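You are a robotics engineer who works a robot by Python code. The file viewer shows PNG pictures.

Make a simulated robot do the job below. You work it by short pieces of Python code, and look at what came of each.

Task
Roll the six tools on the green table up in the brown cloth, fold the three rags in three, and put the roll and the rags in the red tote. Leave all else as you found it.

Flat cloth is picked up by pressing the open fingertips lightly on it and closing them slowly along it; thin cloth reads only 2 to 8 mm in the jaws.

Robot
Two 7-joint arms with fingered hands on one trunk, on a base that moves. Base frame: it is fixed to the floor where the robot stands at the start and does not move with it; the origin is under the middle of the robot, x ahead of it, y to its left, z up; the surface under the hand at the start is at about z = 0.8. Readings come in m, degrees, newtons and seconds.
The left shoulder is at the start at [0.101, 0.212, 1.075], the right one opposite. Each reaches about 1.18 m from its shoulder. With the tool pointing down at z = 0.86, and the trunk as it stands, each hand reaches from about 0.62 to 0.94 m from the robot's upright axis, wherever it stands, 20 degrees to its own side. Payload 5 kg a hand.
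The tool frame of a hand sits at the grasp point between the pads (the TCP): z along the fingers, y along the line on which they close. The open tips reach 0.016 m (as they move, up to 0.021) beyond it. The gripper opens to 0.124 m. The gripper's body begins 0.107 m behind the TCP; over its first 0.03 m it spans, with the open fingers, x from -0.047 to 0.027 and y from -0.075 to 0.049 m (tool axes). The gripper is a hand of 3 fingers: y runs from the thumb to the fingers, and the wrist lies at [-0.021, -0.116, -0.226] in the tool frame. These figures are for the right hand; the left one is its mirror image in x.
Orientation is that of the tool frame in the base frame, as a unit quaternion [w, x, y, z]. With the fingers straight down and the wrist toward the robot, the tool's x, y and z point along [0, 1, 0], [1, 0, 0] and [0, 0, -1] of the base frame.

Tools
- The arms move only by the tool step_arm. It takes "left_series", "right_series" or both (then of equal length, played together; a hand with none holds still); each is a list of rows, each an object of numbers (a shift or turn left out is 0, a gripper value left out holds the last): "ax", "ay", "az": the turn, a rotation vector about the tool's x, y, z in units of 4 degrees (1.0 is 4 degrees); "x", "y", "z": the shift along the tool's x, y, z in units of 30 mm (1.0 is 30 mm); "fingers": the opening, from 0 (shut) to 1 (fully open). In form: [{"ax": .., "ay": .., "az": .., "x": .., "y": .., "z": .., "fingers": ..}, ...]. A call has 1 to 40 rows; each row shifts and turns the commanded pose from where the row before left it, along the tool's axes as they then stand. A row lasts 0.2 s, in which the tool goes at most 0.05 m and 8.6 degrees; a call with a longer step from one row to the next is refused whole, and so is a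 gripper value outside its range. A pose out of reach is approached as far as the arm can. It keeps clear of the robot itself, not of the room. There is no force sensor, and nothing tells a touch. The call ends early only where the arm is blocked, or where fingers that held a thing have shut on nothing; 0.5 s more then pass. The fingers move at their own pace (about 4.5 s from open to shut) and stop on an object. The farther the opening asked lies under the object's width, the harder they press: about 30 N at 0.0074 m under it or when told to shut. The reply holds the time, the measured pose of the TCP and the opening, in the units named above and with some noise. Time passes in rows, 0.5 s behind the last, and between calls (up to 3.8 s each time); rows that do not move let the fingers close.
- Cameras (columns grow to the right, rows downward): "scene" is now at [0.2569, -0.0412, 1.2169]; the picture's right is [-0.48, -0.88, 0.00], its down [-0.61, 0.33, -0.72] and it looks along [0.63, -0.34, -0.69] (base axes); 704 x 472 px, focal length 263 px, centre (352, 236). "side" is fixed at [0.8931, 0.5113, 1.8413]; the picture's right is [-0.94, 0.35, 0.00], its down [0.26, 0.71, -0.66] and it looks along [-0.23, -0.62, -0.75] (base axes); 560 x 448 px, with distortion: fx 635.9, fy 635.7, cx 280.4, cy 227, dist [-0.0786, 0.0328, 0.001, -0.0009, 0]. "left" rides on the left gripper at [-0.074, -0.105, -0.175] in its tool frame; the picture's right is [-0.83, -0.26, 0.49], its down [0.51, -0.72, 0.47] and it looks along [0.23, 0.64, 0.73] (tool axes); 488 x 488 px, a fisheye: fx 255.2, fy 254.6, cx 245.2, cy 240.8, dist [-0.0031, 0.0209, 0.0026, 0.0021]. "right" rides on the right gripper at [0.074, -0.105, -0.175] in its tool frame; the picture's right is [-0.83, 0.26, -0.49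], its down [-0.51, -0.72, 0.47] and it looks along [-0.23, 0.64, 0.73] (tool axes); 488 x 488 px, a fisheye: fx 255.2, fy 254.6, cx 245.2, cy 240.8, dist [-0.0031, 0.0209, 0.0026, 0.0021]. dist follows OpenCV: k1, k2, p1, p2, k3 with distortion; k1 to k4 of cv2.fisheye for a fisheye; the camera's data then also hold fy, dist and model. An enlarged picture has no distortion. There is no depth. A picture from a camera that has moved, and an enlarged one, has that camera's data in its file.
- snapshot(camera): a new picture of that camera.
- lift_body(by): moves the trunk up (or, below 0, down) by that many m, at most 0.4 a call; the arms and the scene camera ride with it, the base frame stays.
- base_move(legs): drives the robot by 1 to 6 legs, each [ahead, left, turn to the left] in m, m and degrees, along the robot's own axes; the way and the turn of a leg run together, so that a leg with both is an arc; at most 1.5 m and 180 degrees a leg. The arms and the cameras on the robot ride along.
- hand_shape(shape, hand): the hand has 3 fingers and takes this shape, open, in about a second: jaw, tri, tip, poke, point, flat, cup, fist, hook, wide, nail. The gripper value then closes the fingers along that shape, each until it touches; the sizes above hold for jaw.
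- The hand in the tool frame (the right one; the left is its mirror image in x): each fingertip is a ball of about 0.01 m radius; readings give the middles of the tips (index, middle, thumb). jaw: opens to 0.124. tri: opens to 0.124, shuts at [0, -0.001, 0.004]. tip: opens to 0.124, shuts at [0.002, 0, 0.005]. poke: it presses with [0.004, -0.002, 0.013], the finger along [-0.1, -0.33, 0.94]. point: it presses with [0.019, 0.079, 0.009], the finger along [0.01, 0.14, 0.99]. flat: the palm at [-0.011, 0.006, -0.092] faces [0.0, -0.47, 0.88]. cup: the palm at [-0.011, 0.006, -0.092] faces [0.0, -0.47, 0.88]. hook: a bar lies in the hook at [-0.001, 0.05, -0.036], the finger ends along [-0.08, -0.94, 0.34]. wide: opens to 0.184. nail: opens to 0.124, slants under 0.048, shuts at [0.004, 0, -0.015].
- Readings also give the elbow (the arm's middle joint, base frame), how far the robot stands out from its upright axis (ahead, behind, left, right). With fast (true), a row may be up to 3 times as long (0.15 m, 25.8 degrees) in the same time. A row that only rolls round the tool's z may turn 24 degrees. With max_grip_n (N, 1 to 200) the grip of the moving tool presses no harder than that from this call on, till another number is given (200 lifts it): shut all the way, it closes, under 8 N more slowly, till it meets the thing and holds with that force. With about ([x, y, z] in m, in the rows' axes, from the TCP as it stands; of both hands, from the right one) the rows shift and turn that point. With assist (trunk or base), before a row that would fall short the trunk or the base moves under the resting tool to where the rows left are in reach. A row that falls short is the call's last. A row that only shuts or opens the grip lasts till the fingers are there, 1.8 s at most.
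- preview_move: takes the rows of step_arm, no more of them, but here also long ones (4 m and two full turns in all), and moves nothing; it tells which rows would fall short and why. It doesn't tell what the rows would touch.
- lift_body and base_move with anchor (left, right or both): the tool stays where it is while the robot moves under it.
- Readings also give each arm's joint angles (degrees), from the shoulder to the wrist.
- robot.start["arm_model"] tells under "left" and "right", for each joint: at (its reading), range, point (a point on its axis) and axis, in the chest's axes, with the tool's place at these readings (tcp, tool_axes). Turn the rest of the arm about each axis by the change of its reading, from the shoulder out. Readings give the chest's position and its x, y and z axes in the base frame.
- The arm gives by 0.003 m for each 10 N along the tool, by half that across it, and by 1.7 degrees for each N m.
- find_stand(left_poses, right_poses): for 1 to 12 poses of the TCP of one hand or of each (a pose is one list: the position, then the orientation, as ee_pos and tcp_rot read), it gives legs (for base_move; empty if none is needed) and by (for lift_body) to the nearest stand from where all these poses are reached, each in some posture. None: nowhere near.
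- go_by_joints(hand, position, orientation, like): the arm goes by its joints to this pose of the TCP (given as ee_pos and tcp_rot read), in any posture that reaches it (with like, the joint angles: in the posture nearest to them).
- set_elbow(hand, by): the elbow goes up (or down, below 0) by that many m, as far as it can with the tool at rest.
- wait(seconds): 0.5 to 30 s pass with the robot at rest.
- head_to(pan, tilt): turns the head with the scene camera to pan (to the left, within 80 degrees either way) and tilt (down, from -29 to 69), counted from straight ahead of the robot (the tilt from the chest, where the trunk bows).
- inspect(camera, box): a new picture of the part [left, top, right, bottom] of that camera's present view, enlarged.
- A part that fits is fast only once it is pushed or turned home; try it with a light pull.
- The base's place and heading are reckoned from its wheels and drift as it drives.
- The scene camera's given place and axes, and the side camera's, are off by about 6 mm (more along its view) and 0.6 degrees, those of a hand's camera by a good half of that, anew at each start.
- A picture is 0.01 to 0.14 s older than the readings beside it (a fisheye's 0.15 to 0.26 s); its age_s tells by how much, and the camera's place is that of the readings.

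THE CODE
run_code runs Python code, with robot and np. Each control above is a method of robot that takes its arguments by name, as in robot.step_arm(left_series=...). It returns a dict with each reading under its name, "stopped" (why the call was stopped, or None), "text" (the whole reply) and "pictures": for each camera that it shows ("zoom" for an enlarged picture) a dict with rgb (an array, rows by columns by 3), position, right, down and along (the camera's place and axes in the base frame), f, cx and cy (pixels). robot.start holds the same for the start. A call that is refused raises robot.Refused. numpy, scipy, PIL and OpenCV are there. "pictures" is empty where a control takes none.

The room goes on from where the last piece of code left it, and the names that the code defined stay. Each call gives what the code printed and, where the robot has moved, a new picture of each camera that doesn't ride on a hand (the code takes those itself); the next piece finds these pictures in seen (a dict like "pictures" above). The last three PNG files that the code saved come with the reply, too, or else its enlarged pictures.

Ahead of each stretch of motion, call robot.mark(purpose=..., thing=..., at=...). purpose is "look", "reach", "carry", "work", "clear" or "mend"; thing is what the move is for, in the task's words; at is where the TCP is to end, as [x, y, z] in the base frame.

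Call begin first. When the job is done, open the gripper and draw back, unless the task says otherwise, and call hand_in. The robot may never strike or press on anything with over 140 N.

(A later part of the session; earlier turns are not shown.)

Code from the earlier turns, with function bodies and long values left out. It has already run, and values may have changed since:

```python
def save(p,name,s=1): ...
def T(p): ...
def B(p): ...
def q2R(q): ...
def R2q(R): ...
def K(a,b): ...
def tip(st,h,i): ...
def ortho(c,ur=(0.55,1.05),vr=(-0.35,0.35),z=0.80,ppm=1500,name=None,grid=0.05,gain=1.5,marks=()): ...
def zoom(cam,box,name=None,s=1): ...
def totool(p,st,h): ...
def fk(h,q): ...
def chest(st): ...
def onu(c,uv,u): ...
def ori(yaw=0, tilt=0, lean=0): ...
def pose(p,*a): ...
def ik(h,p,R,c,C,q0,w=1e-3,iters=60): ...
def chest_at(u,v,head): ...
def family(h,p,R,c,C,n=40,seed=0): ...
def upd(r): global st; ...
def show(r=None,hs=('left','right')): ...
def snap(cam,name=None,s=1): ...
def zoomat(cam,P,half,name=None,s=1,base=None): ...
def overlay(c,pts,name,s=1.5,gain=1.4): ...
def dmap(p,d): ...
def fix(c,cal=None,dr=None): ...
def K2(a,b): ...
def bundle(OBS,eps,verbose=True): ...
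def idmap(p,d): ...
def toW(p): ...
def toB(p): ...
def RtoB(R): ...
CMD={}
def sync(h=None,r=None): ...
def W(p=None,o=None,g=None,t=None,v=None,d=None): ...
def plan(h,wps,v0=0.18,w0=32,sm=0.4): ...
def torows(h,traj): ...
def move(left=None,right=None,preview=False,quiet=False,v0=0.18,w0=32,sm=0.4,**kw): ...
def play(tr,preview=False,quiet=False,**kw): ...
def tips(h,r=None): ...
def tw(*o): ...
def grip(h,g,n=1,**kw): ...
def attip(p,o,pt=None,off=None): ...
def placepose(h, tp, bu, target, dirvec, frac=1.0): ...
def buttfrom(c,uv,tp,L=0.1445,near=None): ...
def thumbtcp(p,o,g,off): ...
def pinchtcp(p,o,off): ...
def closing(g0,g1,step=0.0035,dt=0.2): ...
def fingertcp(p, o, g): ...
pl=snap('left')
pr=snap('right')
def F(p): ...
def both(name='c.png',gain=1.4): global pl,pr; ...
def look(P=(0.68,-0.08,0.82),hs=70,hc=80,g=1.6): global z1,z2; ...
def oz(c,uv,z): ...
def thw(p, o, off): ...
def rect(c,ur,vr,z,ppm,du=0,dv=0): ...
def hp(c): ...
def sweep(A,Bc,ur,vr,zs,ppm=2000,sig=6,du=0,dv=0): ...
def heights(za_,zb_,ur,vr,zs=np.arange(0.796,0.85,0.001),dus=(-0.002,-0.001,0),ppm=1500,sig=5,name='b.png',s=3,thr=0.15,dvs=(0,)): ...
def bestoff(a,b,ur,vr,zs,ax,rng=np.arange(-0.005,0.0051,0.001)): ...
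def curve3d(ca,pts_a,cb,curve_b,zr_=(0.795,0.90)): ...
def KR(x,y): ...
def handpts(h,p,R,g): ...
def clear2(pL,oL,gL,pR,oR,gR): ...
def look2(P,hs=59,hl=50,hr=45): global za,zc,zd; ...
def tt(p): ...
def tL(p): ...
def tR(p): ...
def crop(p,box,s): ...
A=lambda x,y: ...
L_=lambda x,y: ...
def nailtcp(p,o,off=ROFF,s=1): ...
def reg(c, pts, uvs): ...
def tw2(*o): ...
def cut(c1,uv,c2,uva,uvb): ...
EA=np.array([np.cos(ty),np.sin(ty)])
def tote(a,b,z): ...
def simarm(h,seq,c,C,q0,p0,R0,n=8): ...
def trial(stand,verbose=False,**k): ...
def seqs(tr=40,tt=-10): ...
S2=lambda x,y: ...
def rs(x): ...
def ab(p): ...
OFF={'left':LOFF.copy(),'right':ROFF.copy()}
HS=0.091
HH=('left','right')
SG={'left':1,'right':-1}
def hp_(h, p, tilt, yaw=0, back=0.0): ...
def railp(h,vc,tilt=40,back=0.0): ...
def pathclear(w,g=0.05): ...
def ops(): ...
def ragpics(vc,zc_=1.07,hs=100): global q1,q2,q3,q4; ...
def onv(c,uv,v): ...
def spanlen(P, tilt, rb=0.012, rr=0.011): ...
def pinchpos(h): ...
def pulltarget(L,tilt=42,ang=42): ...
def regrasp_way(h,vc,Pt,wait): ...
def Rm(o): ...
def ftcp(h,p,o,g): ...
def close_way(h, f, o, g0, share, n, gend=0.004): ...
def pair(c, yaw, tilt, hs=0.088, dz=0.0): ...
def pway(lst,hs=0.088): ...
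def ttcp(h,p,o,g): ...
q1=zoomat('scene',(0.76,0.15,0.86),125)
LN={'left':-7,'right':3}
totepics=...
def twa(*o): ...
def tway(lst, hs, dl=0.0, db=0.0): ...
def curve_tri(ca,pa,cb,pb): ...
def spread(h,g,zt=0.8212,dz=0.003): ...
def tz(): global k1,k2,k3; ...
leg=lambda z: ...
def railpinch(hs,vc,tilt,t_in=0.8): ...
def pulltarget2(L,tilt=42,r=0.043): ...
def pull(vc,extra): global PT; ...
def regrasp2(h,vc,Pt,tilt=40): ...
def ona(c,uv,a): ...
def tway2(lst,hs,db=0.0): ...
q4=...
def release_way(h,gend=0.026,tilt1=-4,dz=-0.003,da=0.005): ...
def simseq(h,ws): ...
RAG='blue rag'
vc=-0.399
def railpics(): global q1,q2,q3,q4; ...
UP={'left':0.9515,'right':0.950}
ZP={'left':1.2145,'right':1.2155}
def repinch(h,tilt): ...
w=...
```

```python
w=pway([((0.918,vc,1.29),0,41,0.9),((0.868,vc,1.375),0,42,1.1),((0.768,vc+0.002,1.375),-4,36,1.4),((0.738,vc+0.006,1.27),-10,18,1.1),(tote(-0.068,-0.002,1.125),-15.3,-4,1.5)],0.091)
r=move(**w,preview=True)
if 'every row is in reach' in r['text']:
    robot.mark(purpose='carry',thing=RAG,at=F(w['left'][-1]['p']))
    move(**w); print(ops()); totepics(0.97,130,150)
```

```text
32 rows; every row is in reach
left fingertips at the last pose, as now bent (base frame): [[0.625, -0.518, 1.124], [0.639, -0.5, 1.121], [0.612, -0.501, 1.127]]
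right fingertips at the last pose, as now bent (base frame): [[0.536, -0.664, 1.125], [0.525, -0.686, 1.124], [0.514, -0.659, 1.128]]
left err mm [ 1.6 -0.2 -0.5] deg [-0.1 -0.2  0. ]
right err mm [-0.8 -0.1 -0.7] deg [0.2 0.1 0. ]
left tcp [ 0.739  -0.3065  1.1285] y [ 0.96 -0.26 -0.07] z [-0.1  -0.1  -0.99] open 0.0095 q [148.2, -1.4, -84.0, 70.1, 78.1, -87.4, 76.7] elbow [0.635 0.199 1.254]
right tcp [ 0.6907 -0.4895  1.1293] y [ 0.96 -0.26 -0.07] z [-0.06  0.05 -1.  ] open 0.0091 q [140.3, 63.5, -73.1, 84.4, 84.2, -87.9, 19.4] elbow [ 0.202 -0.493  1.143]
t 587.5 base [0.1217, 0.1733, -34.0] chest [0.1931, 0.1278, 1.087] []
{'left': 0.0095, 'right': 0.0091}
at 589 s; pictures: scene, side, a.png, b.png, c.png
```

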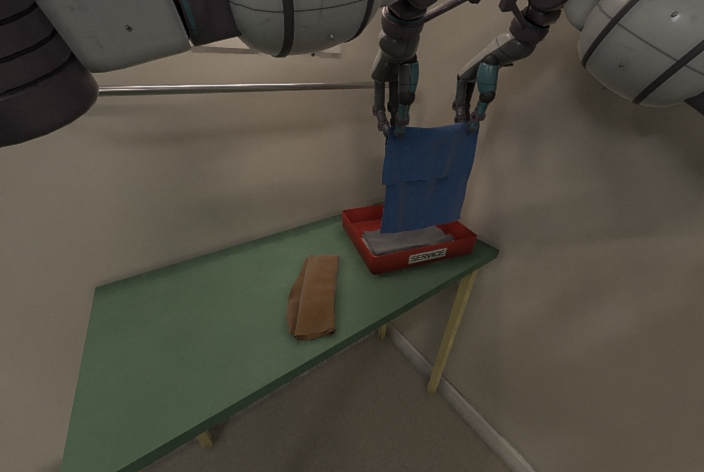

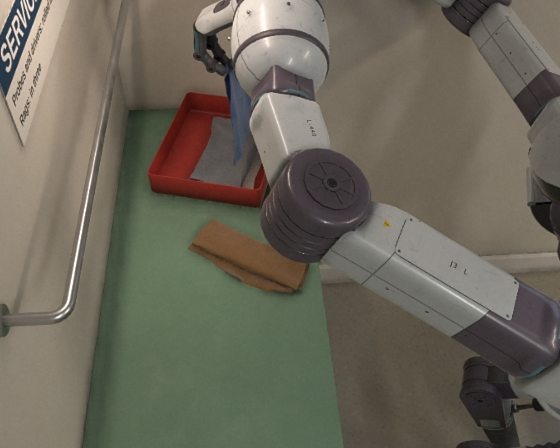

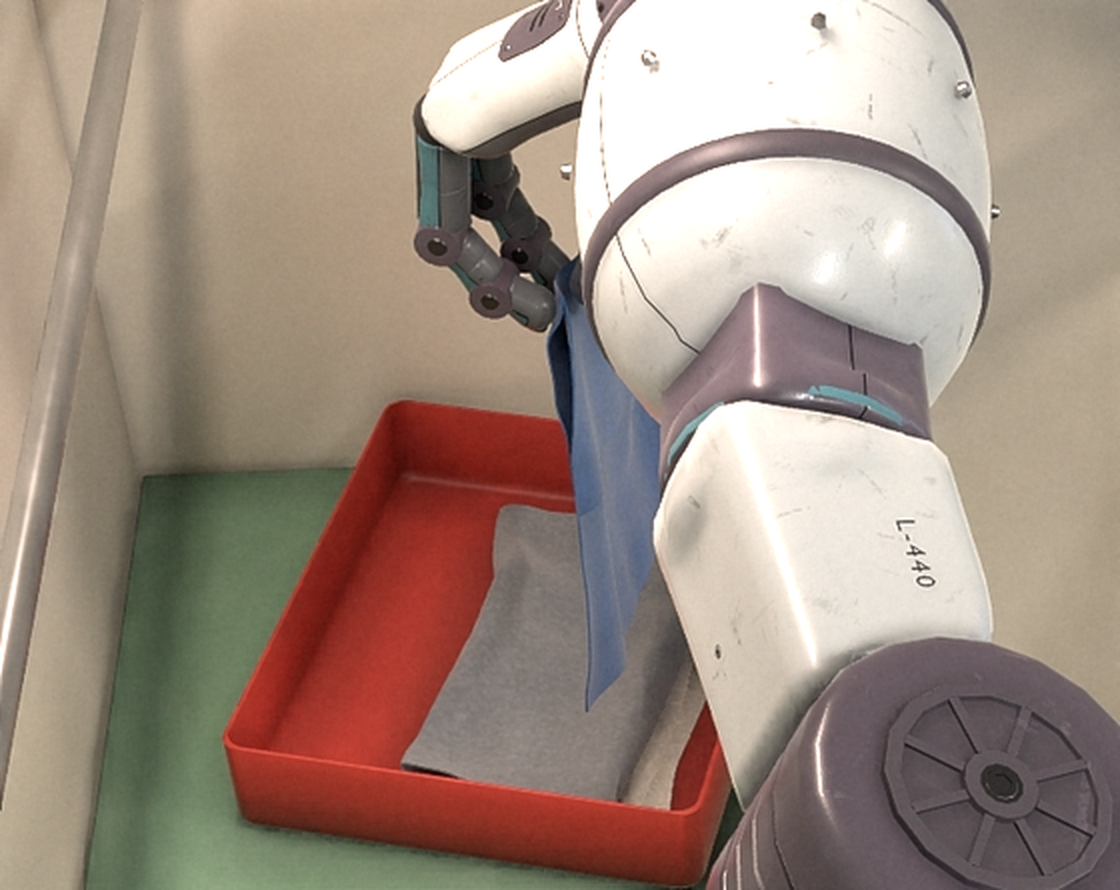

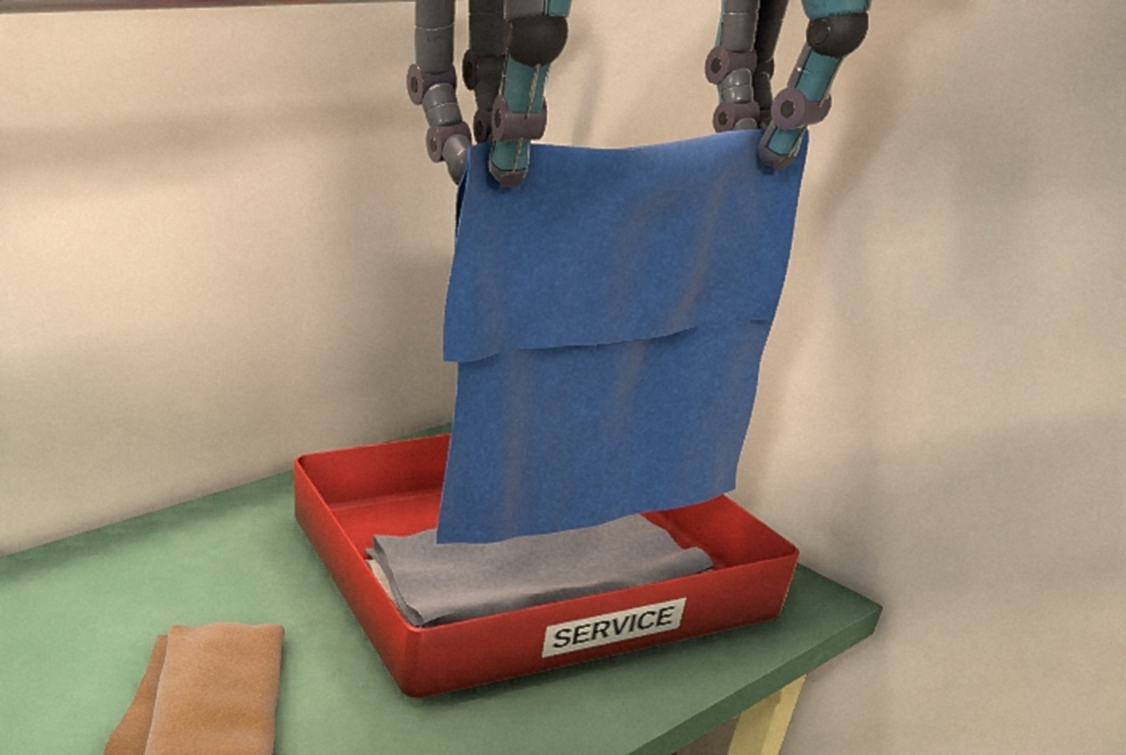

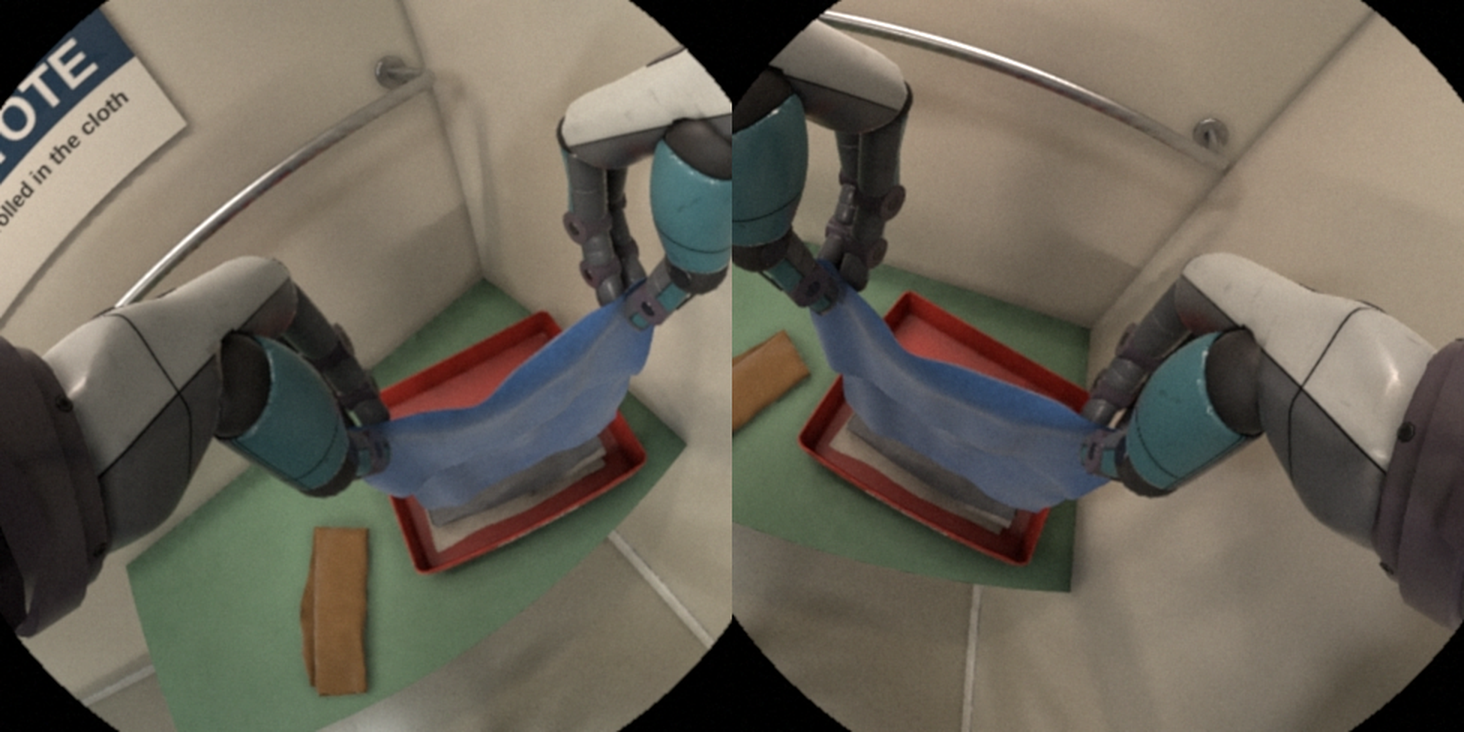

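```python
print('long L',twa((q1,A(437,543)),(q4,S2(586,711))))
print('long R',twa((q1,A(735,489)),(pl,L_(615,410))))
print('short L',twa((q1,A(443,360)),(q4,S2(580,513))))
print('short R',twa((q1,A(772,320)),(pl,L_(641,371))))
for n,p in dict(lR=(735,489),sR=(772,320),lmid=(590,524),smid=(620,342)).items(): print(n,[ona(q1,A(*p),a) for a in (-0.08,-0.07,-0.06)])
print({h:ab(pinchpos(h)) for h in HH})
print('grey far L',twa((q1,A(374,535)),(q4,S2(402,762))),'grey near L',twa((q1,A(423,618)),(pr,KR(848,428))),'near R',twa((q1,A(710,560)),(pl,L_(604,451))))
print('grey by side',[ab(oz(q4,S2(*uv),0.822)) for uv in [(402,762),(460,655),(495,570),(500,507),(620,795),(660,722)]])
```

```text
long L (array([-0.0639,  0.1067,  0.8752]), np.float64(6.656475819894396e-05))
long R (array([-0.0581, -0.1457,  0.8735]), np.float64(0.0012763498618894732))
short L (array([-0.0711,  0.1158,  1.014 ]), np.float64(0.001147586350415627))
short R (array([-0.0724, -0.1282,  1.0145]), np.float64(0.0010281565104676353))
lR [array([-0.08  , -0.1261,  0.8881]), array([-0.07  , -0.1359,  0.8813]), array([-0.06  , -0.1456,  0.8744])]
sR [array([-0.08  , -0.1195,  1.0178]), array([-0.07  , -0.129 ,  1.0135]), array([-0.06  , -0.1386,  1.0092])]
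lmid [array([-0.08  , -0.0045,  0.8798]), array([-0.07  , -0.0119,  0.8728]), array([-0.06  , -0.0192,  0.8658])]
smid [array([-0.08  , -0.0025,  1.015 ]), array([-0.07  , -0.0098,  1.0106]), array([-0.06  , -0.0171,  1.0063])]
{'left': array([-0.068,  0.089,  1.125]), 'right': array([-0.068, -0.093,  1.125])}
grey far L (array([0.0417, 0.1111, 0.8211]), np.float64(1.8354591689790883e-05)) grey near L (array([-0.0815,  0.1177,  0.8234]), np.float64(0.0037004314521718795)) near R (array([-0.0862, -0.117 ,  0.8309]), np.float64(0.0020480829539164503))
grey by side [array([0.0413, 0.1121, 0.822 ]), array([0.0349, 0.022 , 0.822 ]), array([ 0.0358, -0.0535,  0.822 ]), array([ 0.0487, -0.11  ,  0.822 ]), array([-0.0813,  0.1124,  0.822 ]), array([-0.089 ,  0.0525,  0.822 ])]
at 589 s; pictures: none, as the robot has not moved
```

```python
a0=-0.085; HSg=0.091; DB=0.009
w=tway2([(a0,1.089,-4,0.7,0,0),(a0+0.004,1.075,-4,0.4,0,0),(a0+0.030,1.063,-4,0.6,0,0),(a0+0.062,1.026,-4,0.7,0,0),(0.046,0.957,-3,1.2,0,0)],HSg,DB)
r=move(**w,preview=True)
if 'every row is in reach' in r['text']:
    robot.mark(purpose="work",thing=RAG,at=F(w['left'][-1]['p']))
    move(**w); print(ops()); totepics(0.86,90,90)
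```

```text
20 rows; every row is in reach
left fingertips at the last pose, as now bent (base frame): [[0.726, -0.569, 0.956], [0.742, -0.551, 0.953], [0.714, -0.551, 0.958]]
right fingertips at the last pose, as now bent (base frame): [[0.637, -0.715, 0.957], [0.627, -0.737, 0.956], [0.617, -0.71, 0.96]]
left err mm [ 1.7 -0.7 -1.4] deg [ 0.1 -0.1  0.2]
right err mm [-1.1  0.6 -0.8] deg [ 0.1 -0.  -0. ]
left tcp [ 0.8519 -0.3264  0.9596] y [ 0.96 -0.27 -0.05] z [-0.08 -0.1  -0.99] open 0.0095 q [136.3, -3.0, -91.1, 59.8, 70.2, -73.9, 70.8] elbow [0.656 0.177 1.154]
right tcp [ 0.8033 -0.5083  0.9612] y [ 0.96 -0.26 -0.05] z [-0.04  0.05 -1.  ] open 0.0091 q [128.3, 56.7, -77.8, 75.1, 79.4, -70.3, 17.3] elbow [ 0.265 -0.479  1.092]
t 593.1 base [0.1218, 0.1733, -34.0] chest [0.1925, 0.1281, 1.0876] []
{'left': 0.0095, 'right': 0.0091}
at 594 s; pictures: scene, side, a.png, b.png, c.png
```

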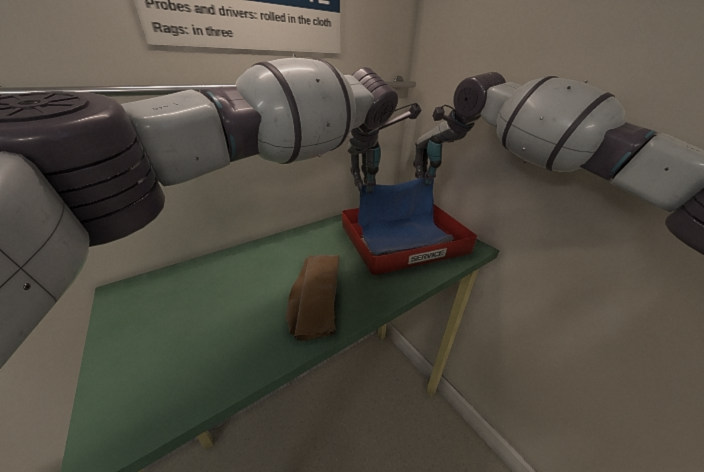

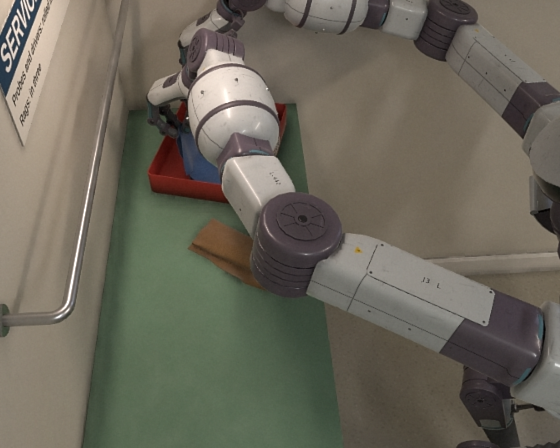

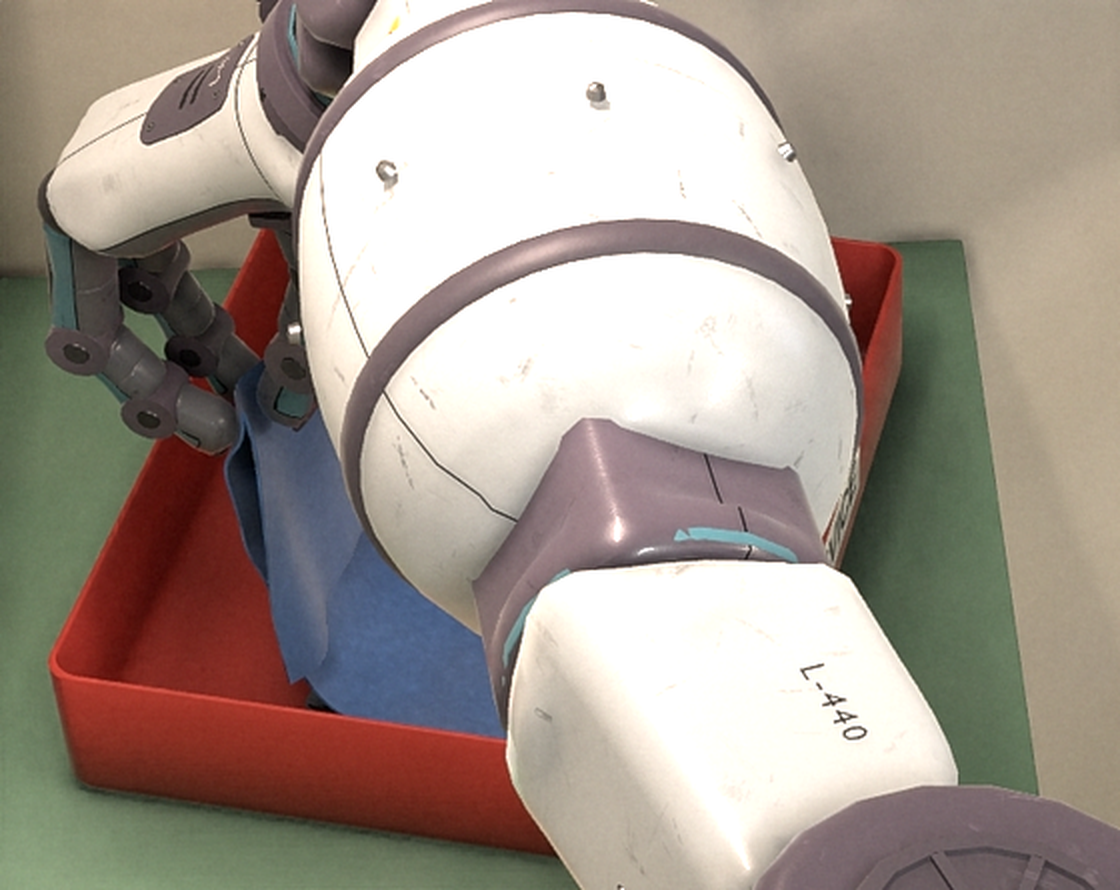

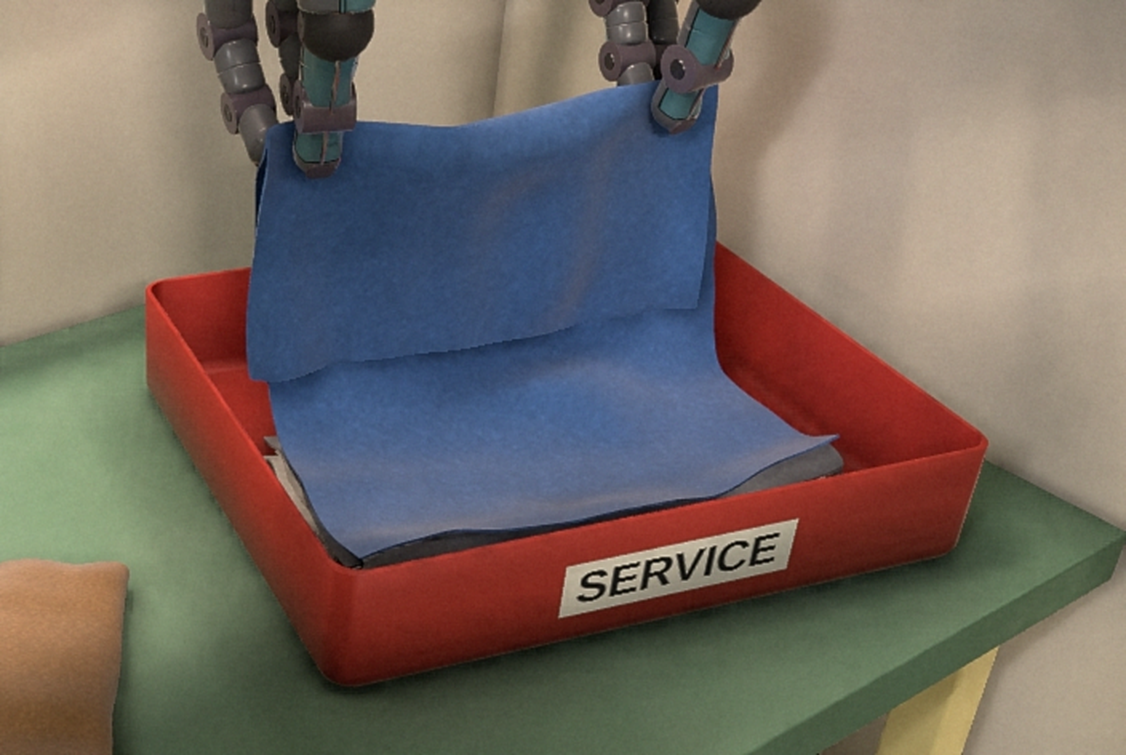

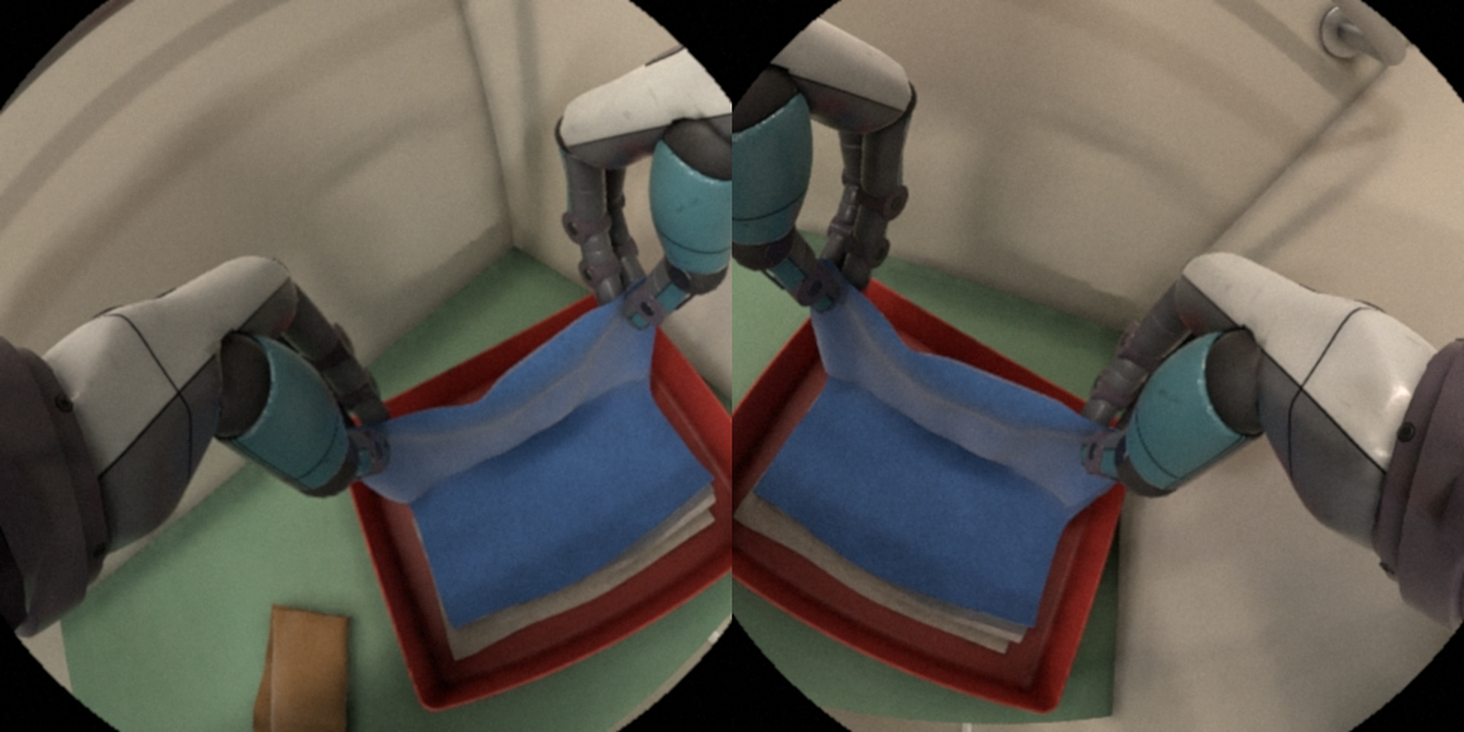

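```python
w=tway2([(0.044,0.946,-3,0.4,0,0),(0.030,0.934,-2,0.5,0,0),(-0.017,0.896,3,0.9,0,0),(-0.067,0.852,10,1.1,0,0)],HSg,DB)
r=move(**w,preview=True)
if 'every row is in reach' in r['text']:
    robot.mark(purpose="work",thing=RAG,at=F(w['left'][-1]['p']))
    move(**w); print(ops()); tz(); q4=zoomat('side',tote(0,0,0.83),75); save(np.clip(q4['rgb']*1.6,0,255).astype(np.uint8),'c.png',2)
for h in HH: print(h,[ab(p) for p in tips(h)+OFF[h]])
```

```text
17 rows; every row is in reach
left fingertips at the last pose, as now bent (base frame): [[0.63, -0.508, 0.854], [0.646, -0.491, 0.852], [0.618, -0.491, 0.851]]
right fingertips at the last pose, as now bent (base frame): [[0.541, -0.655, 0.854], [0.531, -0.677, 0.854], [0.52, -0.65, 0.853]]
left err mm [ 0.7 -0.4 -0.9] deg [ 0.2  0.1 -0. ]
right err mm [-1.   1.1 -0.2] deg [ 0.2 -0.1  0.1]
left tcp [ 0.741  -0.2961  0.855 ] y [ 0.95 -0.26  0.17] z [ 0.13 -0.16 -0.98] open 0.0095 q [133.7, 2.8, -100.5, 90.8, 48.6, -76.6, 100.9] elbow [0.678 0.222 1.127]
right tcp [ 0.6935 -0.4777  0.8567] y [ 0.95 -0.26  0.17] z [ 0.17 -0.01 -0.98] open 0.0091 q [115.8, 77.0, -79.4, 104.8, 64.8, -48.6, 34.7] elbow [ 0.098 -0.508  1.055]
t 597.4 base [0.1217, 0.1733, -34.0] chest [0.1925, 0.1281, 1.0872] []
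{'left': 0.0095, 'right': 0.0091}
left [array([-0.057 ,  0.0922,  0.8533]), array([-0.0517,  0.1147,  0.8517]), array([-0.0766,  0.0995,  0.8506])]
right [array([-0.0589, -0.0739,  0.8531]), array([-0.0551, -0.0966,  0.8529]), array([-0.0783, -0.0797,  0.8523])]
at 597 s; pictures: scene, side, a.png, b.png, c.png
```

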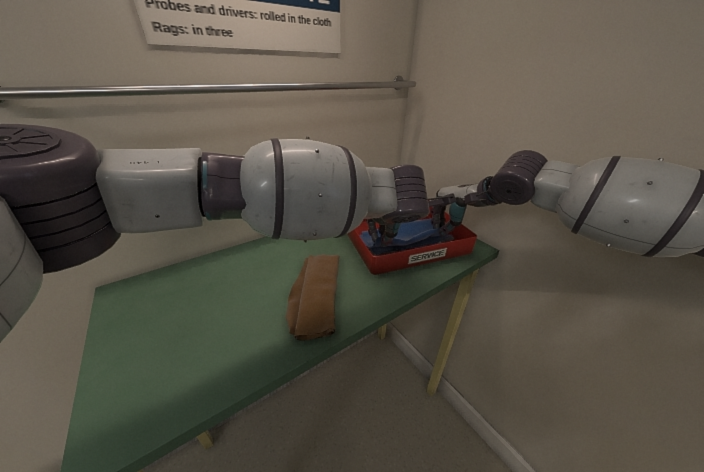

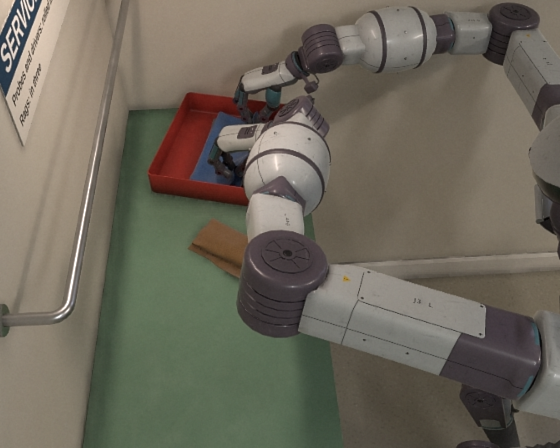

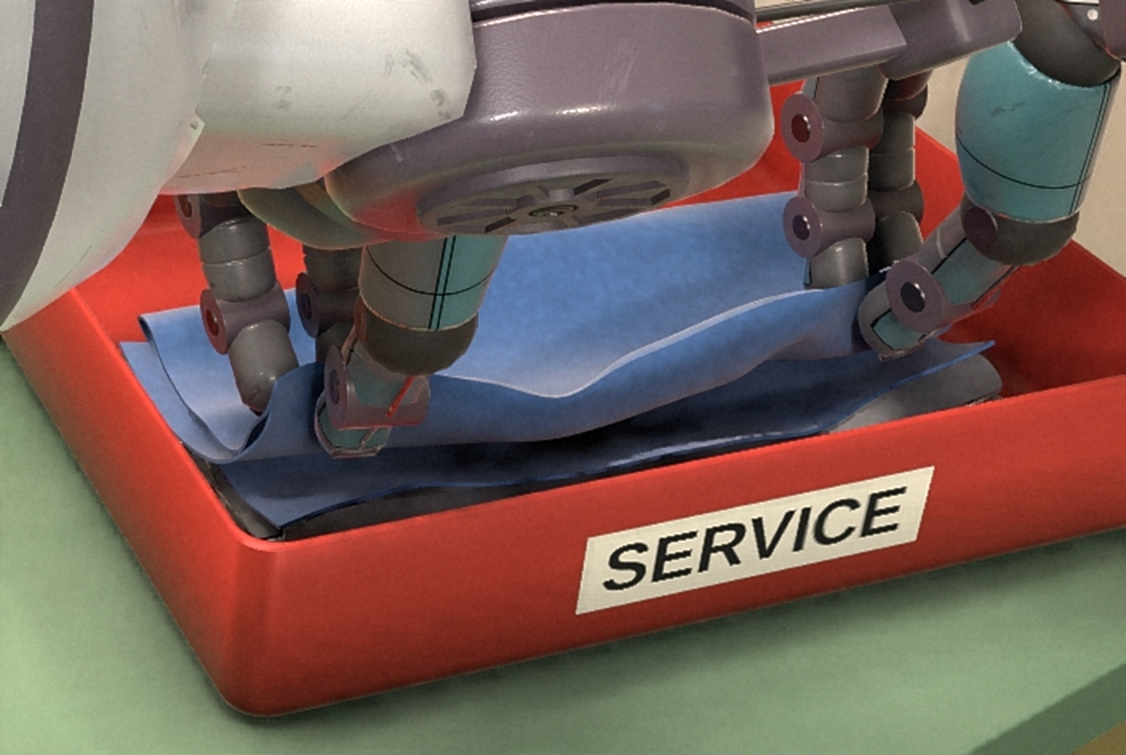

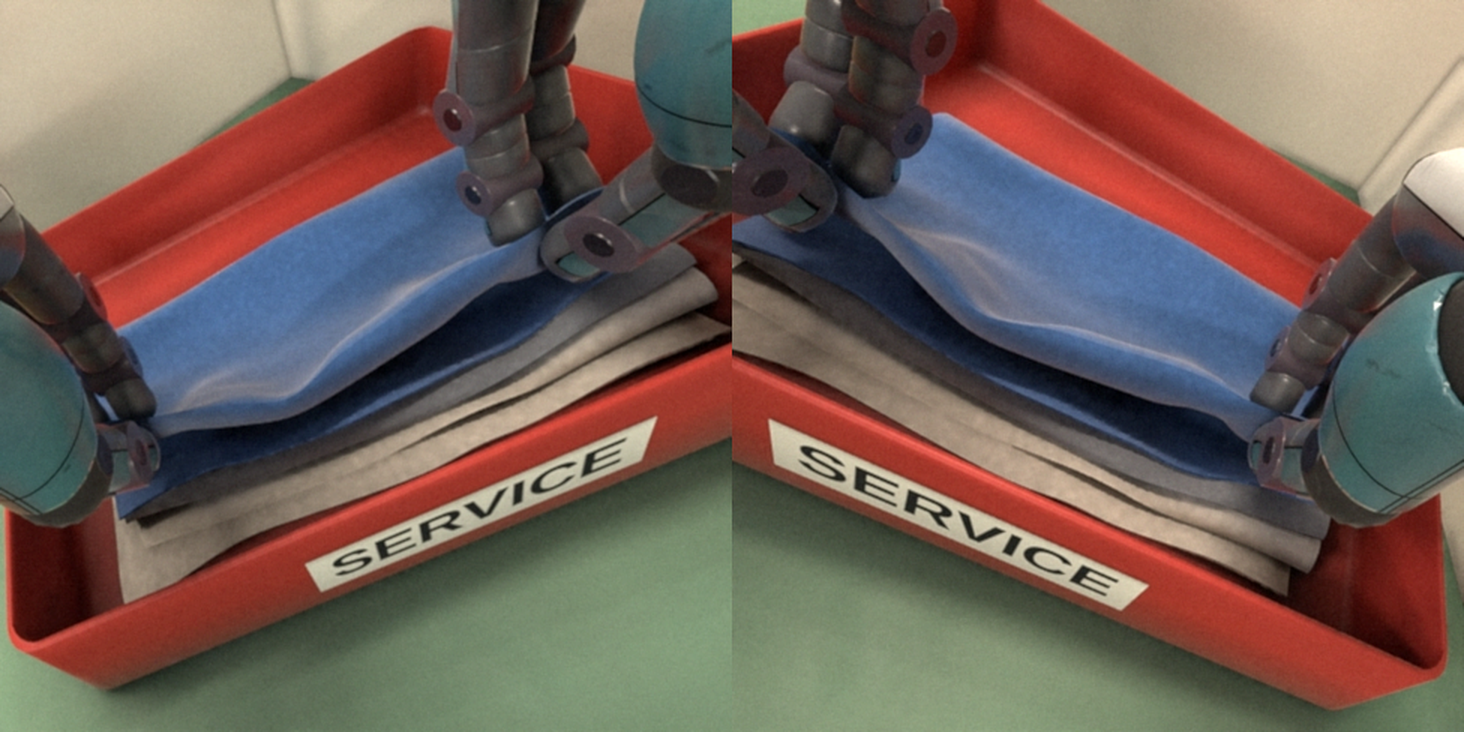

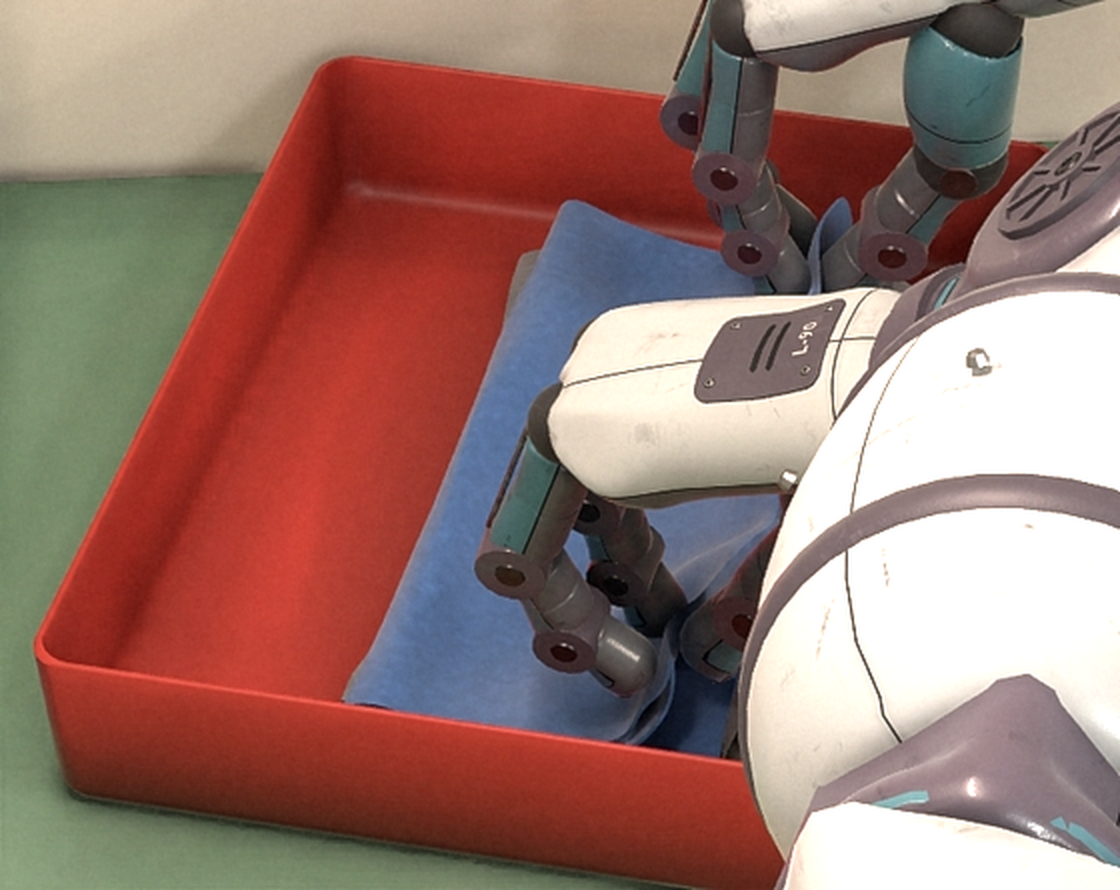

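```python
def release2(h,gend=0.024):
    o0=(-15.3,10,LN[h]); f=toW(CMD[h][0])+OFF[h]+Rm(o0)@np.array([0,0.0105,0.0045]); out=[]
    for s in np.linspace(0,1,6)[1:]:
        o=(-15.3,10-6*s,LN[h]); g=gend*s
        out.append(W(ftcp(h,f+np.r_[EA*0.003*s,0.003*s],o,g),o,g=max(g,0.014),t=0.25))
    return out+[W(t=0.5)]
w={h:release2(h) for h in HH}
robot.mark(purpose="clear",thing=RAG,at=F(w['left'][-2]['p']))
move(**w,sm=0.2); print(ops()); tz()
for h in HH: print(h,[ab(p) for p in tips(h)+OFF[h]])
```

```text
left err mm [ 1.   0.1 -0.8] deg [-0.1 -0.1  0. ]
right err mm [-0.5  0.4 -0. ] deg [0.  0.2 0.1]
left tcp [ 0.733  -0.2932  0.8584] y [ 0.96 -0.26  0.07] z [ 0.04 -0.14 -0.99] open 0.0238 q [133.7, 3.0, -98.7, 89.1, 55.2, -76.3, 97.5] elbow [0.678 0.224 1.129]
right tcp [ 0.6857 -0.476   0.8602] y [ 0.96 -0.27  0.07] z [ 0.08  0.02 -1.  ] open 0.0238 q [117.3, 75.7, -78.8, 102.8, 70.6, -55.0, 30.9] elbow [ 0.11  -0.509  1.057]
t 599.5 base [0.1217, 0.1733, -34.0] chest [0.1925, 0.1281, 1.0872] []
{'left': 0.0238, 'right': 0.0238}
left [array([-0.0538,  0.0915,  0.8564]), array([-0.0541,  0.116 ,  0.8528]), array([-0.0977,  0.1009,  0.8529])]
right [array([-0.0544, -0.0739,  0.8557]), array([-0.0552, -0.0974,  0.8554]), array([-0.0998, -0.0814,  0.8546])]
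at 600 s; pictures: scene, side, a.png, b.png
```

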